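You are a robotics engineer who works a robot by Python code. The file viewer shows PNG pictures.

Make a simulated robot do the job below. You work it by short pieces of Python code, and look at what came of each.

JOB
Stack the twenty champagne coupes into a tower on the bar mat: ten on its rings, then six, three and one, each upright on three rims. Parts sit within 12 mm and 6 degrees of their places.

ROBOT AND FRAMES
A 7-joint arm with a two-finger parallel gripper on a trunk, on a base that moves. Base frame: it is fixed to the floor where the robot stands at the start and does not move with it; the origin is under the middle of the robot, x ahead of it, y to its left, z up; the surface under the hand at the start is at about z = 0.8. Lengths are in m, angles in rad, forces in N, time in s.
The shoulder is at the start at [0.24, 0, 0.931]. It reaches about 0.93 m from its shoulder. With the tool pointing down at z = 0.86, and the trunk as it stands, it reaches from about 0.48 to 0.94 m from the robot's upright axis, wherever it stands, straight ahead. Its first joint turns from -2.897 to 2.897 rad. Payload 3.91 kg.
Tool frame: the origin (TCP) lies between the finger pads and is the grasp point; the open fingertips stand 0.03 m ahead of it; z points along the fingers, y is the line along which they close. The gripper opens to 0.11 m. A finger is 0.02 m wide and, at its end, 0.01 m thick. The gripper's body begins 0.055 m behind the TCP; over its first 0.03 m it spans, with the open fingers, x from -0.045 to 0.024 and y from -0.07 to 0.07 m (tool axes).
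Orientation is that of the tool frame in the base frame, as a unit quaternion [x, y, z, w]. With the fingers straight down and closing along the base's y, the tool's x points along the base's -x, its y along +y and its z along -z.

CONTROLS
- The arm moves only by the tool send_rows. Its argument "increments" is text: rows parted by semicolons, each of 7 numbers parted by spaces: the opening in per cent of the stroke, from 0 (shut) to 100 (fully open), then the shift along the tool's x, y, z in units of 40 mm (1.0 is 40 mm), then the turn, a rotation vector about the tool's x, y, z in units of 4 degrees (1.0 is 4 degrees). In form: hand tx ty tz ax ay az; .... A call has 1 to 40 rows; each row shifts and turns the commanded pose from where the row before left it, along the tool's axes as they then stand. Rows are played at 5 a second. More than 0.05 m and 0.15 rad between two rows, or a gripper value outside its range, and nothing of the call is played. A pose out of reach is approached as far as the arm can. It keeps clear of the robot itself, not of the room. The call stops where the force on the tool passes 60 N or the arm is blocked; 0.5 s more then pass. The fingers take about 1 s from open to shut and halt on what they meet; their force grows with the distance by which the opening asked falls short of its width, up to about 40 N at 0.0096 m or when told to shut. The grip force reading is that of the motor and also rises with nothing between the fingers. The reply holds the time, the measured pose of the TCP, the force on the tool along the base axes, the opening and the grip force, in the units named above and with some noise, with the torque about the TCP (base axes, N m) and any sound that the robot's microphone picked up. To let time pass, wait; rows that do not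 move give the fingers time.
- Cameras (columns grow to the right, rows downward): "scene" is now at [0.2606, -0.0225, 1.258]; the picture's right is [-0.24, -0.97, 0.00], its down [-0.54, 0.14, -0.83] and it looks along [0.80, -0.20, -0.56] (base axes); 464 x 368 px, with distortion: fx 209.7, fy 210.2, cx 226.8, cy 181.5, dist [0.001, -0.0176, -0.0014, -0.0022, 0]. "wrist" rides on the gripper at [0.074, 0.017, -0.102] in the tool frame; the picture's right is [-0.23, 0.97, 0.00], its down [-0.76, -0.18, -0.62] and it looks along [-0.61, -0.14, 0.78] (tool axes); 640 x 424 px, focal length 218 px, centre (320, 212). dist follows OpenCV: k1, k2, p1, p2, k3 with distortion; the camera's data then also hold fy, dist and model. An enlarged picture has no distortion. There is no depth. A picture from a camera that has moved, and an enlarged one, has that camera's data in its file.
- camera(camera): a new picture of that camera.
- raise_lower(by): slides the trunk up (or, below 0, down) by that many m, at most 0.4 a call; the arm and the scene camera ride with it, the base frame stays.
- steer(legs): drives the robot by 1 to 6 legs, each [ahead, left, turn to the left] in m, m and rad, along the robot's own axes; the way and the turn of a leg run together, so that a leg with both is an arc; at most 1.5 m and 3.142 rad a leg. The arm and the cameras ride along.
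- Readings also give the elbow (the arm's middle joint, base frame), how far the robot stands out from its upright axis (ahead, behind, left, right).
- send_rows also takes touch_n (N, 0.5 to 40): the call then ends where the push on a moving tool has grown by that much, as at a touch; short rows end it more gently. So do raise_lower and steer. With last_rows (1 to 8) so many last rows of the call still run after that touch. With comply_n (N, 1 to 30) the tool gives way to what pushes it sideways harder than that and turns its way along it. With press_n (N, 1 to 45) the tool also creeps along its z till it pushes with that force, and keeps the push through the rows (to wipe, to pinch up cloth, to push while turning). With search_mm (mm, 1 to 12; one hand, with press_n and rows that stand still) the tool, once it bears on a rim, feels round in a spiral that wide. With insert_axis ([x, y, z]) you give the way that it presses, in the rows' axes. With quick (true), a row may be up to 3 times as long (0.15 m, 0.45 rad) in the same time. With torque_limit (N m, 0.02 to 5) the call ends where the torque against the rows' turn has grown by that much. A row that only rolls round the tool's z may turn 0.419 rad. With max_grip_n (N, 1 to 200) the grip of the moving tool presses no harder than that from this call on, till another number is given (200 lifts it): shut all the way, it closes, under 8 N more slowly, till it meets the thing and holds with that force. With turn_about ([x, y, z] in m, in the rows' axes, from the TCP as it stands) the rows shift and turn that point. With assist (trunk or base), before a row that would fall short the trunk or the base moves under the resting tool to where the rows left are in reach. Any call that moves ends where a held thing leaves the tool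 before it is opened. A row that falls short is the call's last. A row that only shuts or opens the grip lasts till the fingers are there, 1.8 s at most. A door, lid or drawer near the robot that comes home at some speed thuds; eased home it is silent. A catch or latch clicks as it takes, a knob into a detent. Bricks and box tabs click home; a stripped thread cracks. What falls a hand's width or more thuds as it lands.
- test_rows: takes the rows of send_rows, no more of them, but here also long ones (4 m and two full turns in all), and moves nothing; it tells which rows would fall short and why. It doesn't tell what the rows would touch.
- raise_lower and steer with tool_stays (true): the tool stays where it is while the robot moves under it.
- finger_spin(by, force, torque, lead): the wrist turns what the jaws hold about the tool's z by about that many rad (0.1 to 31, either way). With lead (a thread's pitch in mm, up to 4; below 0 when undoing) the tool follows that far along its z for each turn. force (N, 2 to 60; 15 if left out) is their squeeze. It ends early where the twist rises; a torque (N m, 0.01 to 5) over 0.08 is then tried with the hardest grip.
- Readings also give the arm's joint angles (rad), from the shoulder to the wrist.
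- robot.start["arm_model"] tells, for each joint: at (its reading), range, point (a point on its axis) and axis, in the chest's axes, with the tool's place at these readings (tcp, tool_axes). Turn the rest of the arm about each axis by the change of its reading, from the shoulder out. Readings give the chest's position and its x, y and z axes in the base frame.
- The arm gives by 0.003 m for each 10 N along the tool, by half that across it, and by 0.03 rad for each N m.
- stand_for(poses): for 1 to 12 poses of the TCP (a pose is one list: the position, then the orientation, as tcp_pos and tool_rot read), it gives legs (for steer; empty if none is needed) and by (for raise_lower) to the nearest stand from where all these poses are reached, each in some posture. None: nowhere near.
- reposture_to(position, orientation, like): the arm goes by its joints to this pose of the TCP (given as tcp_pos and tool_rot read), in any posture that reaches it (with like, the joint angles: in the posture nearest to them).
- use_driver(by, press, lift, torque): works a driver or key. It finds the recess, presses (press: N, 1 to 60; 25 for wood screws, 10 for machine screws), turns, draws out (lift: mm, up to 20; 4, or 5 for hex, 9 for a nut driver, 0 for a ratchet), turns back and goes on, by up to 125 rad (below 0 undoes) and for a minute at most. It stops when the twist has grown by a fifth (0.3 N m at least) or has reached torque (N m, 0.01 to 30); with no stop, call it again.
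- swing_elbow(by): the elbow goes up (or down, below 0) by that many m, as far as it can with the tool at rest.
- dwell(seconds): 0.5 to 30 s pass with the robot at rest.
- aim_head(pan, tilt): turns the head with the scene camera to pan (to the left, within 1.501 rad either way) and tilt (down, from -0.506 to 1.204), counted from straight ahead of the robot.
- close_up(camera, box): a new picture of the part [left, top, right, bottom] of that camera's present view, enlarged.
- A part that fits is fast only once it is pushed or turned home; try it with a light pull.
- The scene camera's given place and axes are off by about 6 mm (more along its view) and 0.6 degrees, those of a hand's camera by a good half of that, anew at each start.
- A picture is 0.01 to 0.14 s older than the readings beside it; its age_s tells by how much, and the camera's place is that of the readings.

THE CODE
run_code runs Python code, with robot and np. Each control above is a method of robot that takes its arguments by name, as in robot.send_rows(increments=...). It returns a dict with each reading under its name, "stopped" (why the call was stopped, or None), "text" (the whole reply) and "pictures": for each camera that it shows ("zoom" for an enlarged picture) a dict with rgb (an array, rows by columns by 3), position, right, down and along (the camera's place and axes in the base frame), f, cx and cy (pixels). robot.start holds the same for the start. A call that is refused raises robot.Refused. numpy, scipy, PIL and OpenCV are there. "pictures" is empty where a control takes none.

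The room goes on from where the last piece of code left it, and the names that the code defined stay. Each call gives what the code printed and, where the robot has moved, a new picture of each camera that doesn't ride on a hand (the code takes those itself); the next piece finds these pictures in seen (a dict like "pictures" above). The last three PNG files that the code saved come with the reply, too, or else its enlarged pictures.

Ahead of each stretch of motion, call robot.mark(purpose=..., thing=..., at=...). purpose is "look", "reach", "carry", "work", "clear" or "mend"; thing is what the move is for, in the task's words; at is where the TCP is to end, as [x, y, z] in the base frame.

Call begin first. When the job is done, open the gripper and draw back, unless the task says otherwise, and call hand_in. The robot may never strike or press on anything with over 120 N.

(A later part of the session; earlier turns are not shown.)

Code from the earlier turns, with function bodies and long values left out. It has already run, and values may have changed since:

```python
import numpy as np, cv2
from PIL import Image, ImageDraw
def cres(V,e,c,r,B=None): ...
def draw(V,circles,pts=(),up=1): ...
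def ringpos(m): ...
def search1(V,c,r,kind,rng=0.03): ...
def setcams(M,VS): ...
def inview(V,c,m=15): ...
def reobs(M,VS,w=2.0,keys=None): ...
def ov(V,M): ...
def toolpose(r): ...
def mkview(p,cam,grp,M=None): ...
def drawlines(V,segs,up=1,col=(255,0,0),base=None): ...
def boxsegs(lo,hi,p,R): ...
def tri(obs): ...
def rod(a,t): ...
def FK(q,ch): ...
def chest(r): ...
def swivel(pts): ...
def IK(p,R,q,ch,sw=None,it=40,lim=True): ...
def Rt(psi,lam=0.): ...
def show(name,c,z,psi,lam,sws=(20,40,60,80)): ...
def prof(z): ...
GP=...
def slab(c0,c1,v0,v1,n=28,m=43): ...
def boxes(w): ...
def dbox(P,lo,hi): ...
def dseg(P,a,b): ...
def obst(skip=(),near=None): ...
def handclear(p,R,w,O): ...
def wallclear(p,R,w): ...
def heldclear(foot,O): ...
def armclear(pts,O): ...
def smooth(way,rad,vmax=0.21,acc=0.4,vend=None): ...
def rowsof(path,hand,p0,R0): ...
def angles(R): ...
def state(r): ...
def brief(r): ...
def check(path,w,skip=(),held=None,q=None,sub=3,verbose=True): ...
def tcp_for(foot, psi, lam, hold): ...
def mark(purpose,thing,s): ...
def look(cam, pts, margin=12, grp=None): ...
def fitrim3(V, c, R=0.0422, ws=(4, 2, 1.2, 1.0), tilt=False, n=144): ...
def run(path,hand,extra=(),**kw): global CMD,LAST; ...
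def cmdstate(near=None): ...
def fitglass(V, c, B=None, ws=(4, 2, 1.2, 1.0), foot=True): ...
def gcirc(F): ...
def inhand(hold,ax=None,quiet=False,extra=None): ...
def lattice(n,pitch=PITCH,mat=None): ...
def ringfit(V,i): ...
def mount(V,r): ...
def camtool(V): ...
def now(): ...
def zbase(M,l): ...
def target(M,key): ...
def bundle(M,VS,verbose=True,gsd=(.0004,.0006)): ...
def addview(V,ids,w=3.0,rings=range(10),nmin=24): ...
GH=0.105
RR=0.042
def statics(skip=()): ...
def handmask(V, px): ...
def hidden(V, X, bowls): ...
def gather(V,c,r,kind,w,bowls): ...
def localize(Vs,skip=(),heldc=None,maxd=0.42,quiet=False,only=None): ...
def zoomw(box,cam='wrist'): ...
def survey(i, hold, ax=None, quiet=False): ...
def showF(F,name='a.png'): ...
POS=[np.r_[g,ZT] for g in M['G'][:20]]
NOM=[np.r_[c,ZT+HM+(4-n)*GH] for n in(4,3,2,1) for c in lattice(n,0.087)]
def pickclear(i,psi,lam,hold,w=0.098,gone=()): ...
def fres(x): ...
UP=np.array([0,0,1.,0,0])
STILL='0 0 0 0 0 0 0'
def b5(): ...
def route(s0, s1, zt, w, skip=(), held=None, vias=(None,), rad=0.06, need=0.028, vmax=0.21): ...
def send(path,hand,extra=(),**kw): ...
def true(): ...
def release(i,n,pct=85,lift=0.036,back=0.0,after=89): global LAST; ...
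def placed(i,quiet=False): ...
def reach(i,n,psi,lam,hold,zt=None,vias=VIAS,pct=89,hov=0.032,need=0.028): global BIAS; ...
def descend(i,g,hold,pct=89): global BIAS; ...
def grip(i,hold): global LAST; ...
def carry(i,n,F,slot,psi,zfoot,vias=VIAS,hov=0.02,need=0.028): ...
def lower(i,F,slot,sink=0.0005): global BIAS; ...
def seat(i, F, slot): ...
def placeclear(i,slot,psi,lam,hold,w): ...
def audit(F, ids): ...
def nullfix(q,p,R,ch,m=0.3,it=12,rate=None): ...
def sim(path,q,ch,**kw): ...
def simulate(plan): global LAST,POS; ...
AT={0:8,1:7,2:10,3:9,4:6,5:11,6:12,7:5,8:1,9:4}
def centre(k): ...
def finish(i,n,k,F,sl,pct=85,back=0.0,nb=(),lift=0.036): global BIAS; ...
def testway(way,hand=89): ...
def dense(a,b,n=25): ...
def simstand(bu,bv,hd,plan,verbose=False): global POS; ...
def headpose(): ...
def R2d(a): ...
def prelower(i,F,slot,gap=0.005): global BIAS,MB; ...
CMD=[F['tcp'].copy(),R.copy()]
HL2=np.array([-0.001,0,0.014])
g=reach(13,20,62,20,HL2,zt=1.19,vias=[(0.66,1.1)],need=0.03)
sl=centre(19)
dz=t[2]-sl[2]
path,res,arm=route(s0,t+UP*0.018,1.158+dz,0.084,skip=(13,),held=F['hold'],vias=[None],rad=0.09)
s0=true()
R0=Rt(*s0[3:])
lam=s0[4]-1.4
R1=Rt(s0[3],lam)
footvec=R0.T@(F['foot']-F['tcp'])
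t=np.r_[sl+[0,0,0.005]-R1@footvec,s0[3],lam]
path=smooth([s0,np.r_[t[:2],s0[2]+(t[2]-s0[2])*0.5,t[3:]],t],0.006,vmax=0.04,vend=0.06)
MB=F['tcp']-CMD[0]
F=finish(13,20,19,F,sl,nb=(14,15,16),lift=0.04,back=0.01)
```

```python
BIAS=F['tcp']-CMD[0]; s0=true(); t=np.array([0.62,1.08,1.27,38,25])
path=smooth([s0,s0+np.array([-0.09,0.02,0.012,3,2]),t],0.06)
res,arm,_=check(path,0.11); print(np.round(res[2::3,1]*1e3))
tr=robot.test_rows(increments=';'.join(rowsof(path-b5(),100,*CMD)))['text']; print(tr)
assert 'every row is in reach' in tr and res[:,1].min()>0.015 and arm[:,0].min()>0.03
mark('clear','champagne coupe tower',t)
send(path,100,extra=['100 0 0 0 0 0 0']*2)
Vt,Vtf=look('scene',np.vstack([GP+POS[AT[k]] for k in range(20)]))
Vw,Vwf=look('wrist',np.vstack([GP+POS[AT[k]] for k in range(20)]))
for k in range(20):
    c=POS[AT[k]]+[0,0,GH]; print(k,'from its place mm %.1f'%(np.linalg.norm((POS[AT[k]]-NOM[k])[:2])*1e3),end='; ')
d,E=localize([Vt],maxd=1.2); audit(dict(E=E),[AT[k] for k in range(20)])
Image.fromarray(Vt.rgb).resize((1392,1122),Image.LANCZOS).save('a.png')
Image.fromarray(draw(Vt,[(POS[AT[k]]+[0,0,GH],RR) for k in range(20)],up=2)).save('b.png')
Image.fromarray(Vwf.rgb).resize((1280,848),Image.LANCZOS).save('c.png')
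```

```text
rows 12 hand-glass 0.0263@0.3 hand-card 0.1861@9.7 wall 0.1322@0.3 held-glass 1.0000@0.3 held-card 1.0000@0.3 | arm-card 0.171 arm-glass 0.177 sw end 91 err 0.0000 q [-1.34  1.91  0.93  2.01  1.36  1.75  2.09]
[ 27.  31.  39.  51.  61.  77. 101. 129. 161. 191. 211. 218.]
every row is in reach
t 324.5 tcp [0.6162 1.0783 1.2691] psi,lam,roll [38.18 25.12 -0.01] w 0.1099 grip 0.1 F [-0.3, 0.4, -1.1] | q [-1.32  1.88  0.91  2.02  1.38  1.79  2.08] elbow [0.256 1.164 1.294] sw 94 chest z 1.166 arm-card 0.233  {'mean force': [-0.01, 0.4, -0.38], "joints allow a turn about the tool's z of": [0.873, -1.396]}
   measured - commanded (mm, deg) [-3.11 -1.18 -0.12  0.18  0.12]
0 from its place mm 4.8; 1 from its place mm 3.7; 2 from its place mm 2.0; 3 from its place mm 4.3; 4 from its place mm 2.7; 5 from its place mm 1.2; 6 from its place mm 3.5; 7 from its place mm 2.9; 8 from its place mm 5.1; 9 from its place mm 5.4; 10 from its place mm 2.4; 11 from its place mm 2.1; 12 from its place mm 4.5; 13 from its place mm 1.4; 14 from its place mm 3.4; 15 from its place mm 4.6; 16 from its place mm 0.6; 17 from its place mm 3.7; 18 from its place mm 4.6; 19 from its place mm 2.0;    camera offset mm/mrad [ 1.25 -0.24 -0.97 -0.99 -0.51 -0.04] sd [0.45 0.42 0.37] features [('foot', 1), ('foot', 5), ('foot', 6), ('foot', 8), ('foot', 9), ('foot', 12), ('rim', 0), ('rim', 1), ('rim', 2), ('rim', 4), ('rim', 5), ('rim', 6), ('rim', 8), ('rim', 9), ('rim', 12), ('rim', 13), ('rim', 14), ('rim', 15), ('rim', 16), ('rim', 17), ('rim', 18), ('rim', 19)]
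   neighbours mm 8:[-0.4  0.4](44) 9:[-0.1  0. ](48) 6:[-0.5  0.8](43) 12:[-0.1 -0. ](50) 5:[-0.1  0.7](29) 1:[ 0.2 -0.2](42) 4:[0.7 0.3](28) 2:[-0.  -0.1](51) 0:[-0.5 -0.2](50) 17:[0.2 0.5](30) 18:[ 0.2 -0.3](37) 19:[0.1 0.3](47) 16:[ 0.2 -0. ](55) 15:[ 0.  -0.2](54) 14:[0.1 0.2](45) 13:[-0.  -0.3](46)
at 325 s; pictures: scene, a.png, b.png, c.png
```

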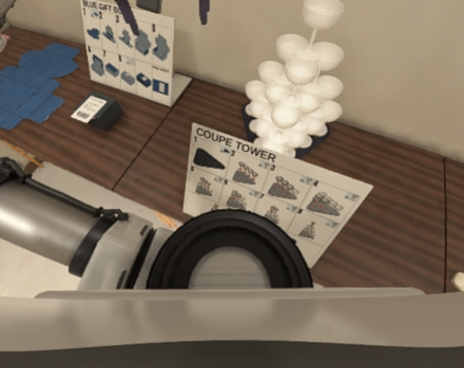

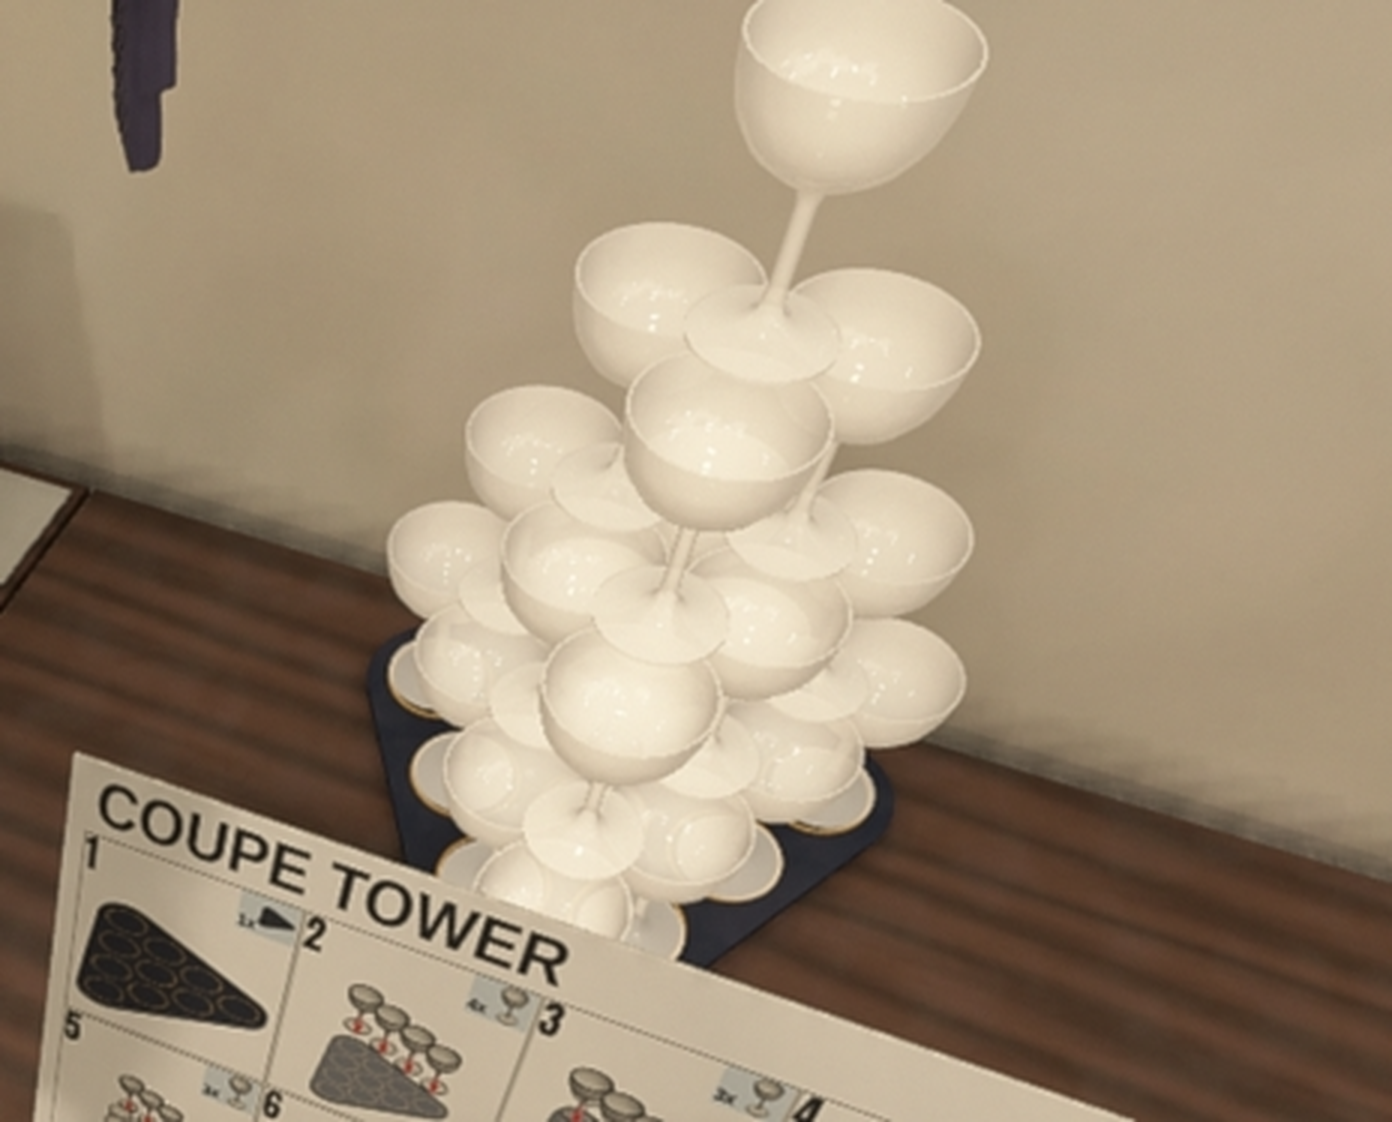

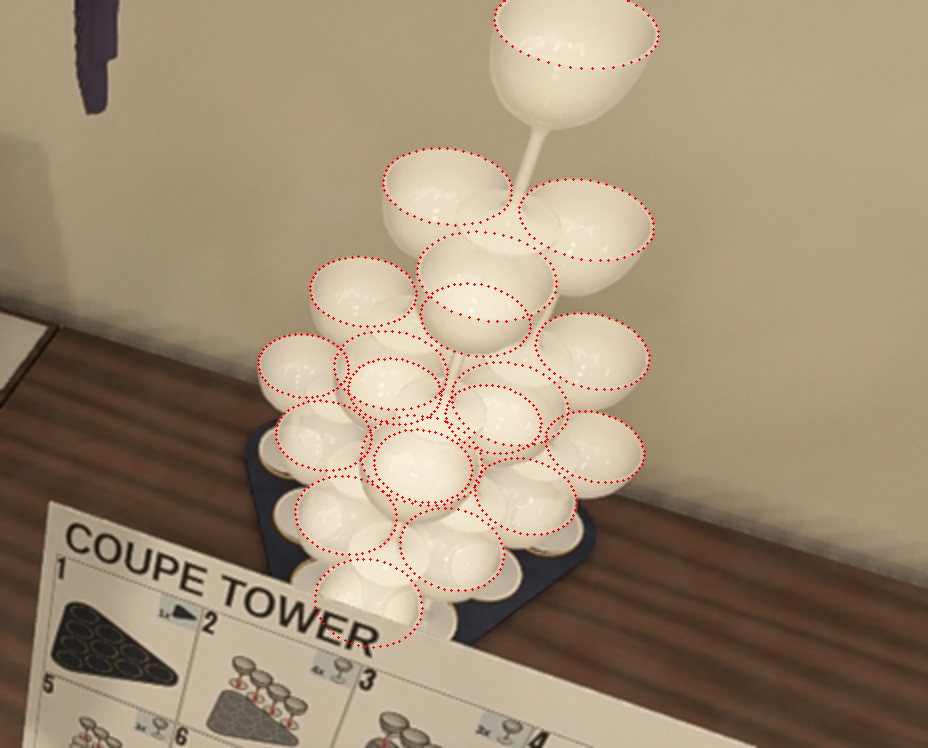

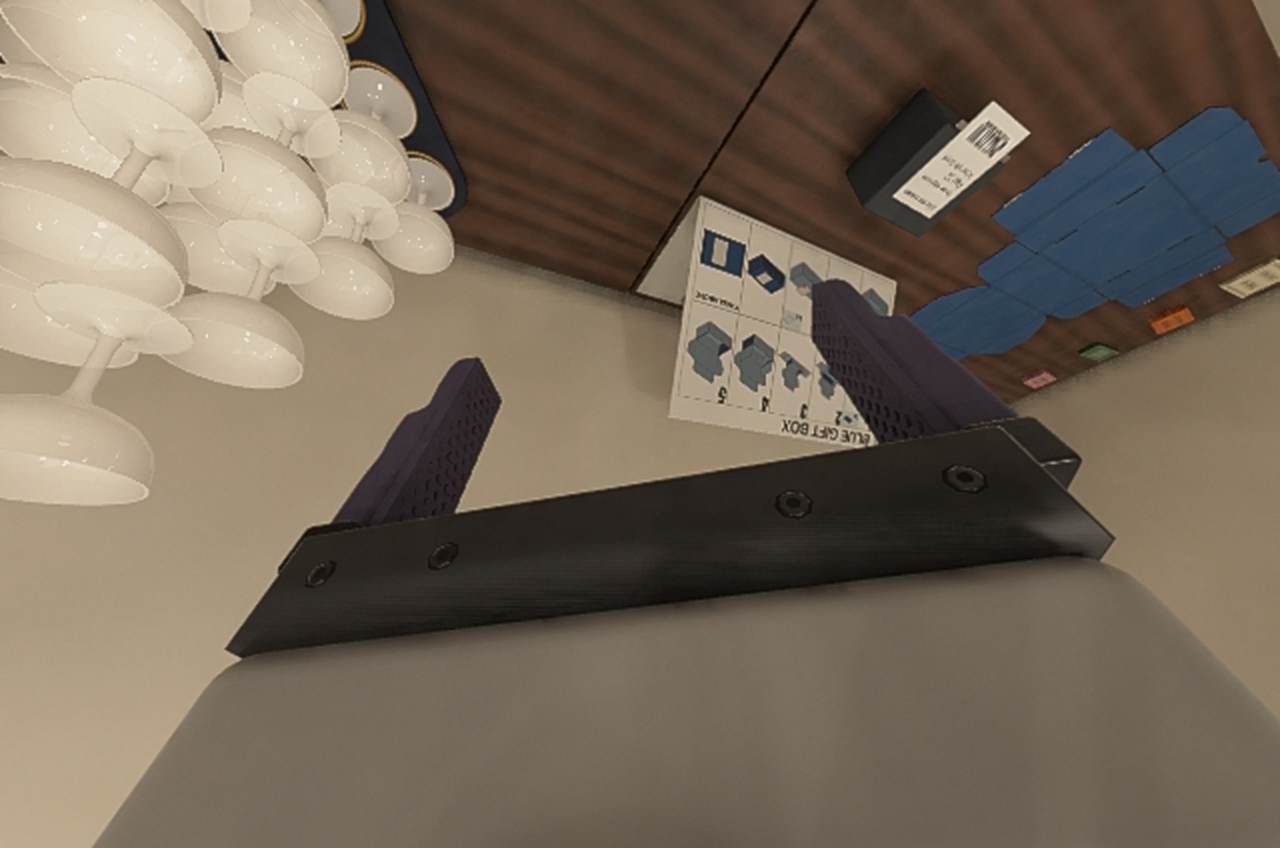

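```python
r=robot.dwell(seconds=4); print({k:v for k,v in r.items() if k in('t','stopped','mean force','width') or 'sound' in k})
Vt,Vtf=look('scene',np.vstack([GP+POS[AT[k]] for k in range(20)]))
d,E=localize([Vt],maxd=1.2,quiet=True); audit(dict(E=E),[AT[k] for k in range(20)])
Vc,_=look('scene',np.array([[0.565,0.6227,1.0644],[0.5702,1.0424,1.0646],[0.422,1.0494,0.8],[0.4194,0.6288,0.8]]))
Image.fromarray(drawlines(Vc,[([0.565,0.6227,1.0644],[0.5702,1.0424,1.0646]),([0.5702,1.0424,1.0646],[0.422,1.0494,0.8]),([0.565,0.6227,1.0644],[0.4194,0.6288,0.8])],2)).save('a.png')
```

```text
{'stopped': None, 't': 328.5, 'mean force': [0.03, 0.05, -0.04], 'width': 0.1099}
   neighbours mm 8:[-0.4  0.3](46) 9:[-0.2  0. ](48) 6:[-0.5  0.7](43) 12:[-0.2 -0. ](49) 5:[-0.3  0.6](29) 1:[ 0.2 -0.2](40) 4:[0.6 0.3](27) 2:[-0.1 -0.1](51) 0:[-0.4 -0.2](48) 17:[0.2 0.8](32) 18:[ 0.3 -0.3](37) 19:[0.1 0.3](49) 16:[ 0.1 -0.1](54) 15:[ 0.  -0.2](56) 14:[0.1 0.2](45) 13:[ 0.  -0.3](46)
at 329 s; pictures: scene, a.png
```

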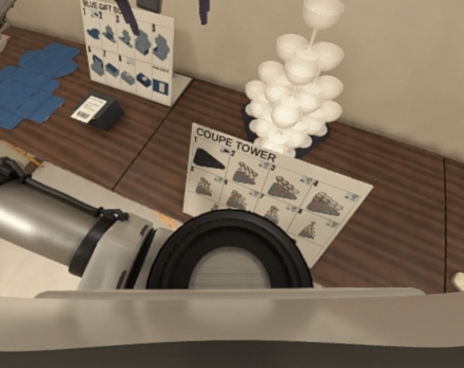

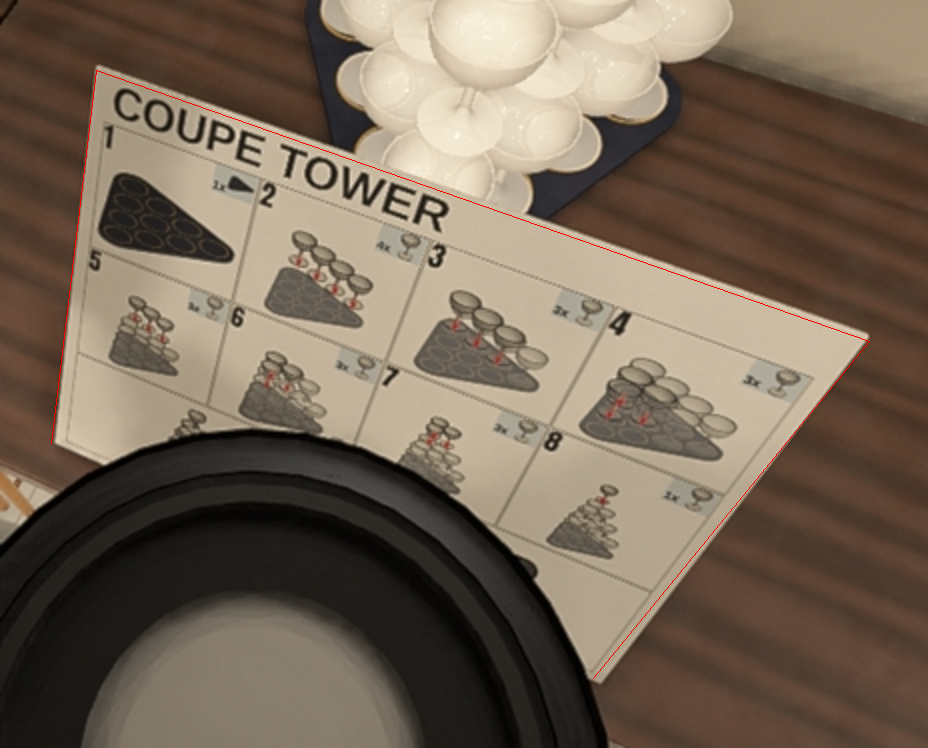

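Request:
hand_in()

```text
Handed in.
```

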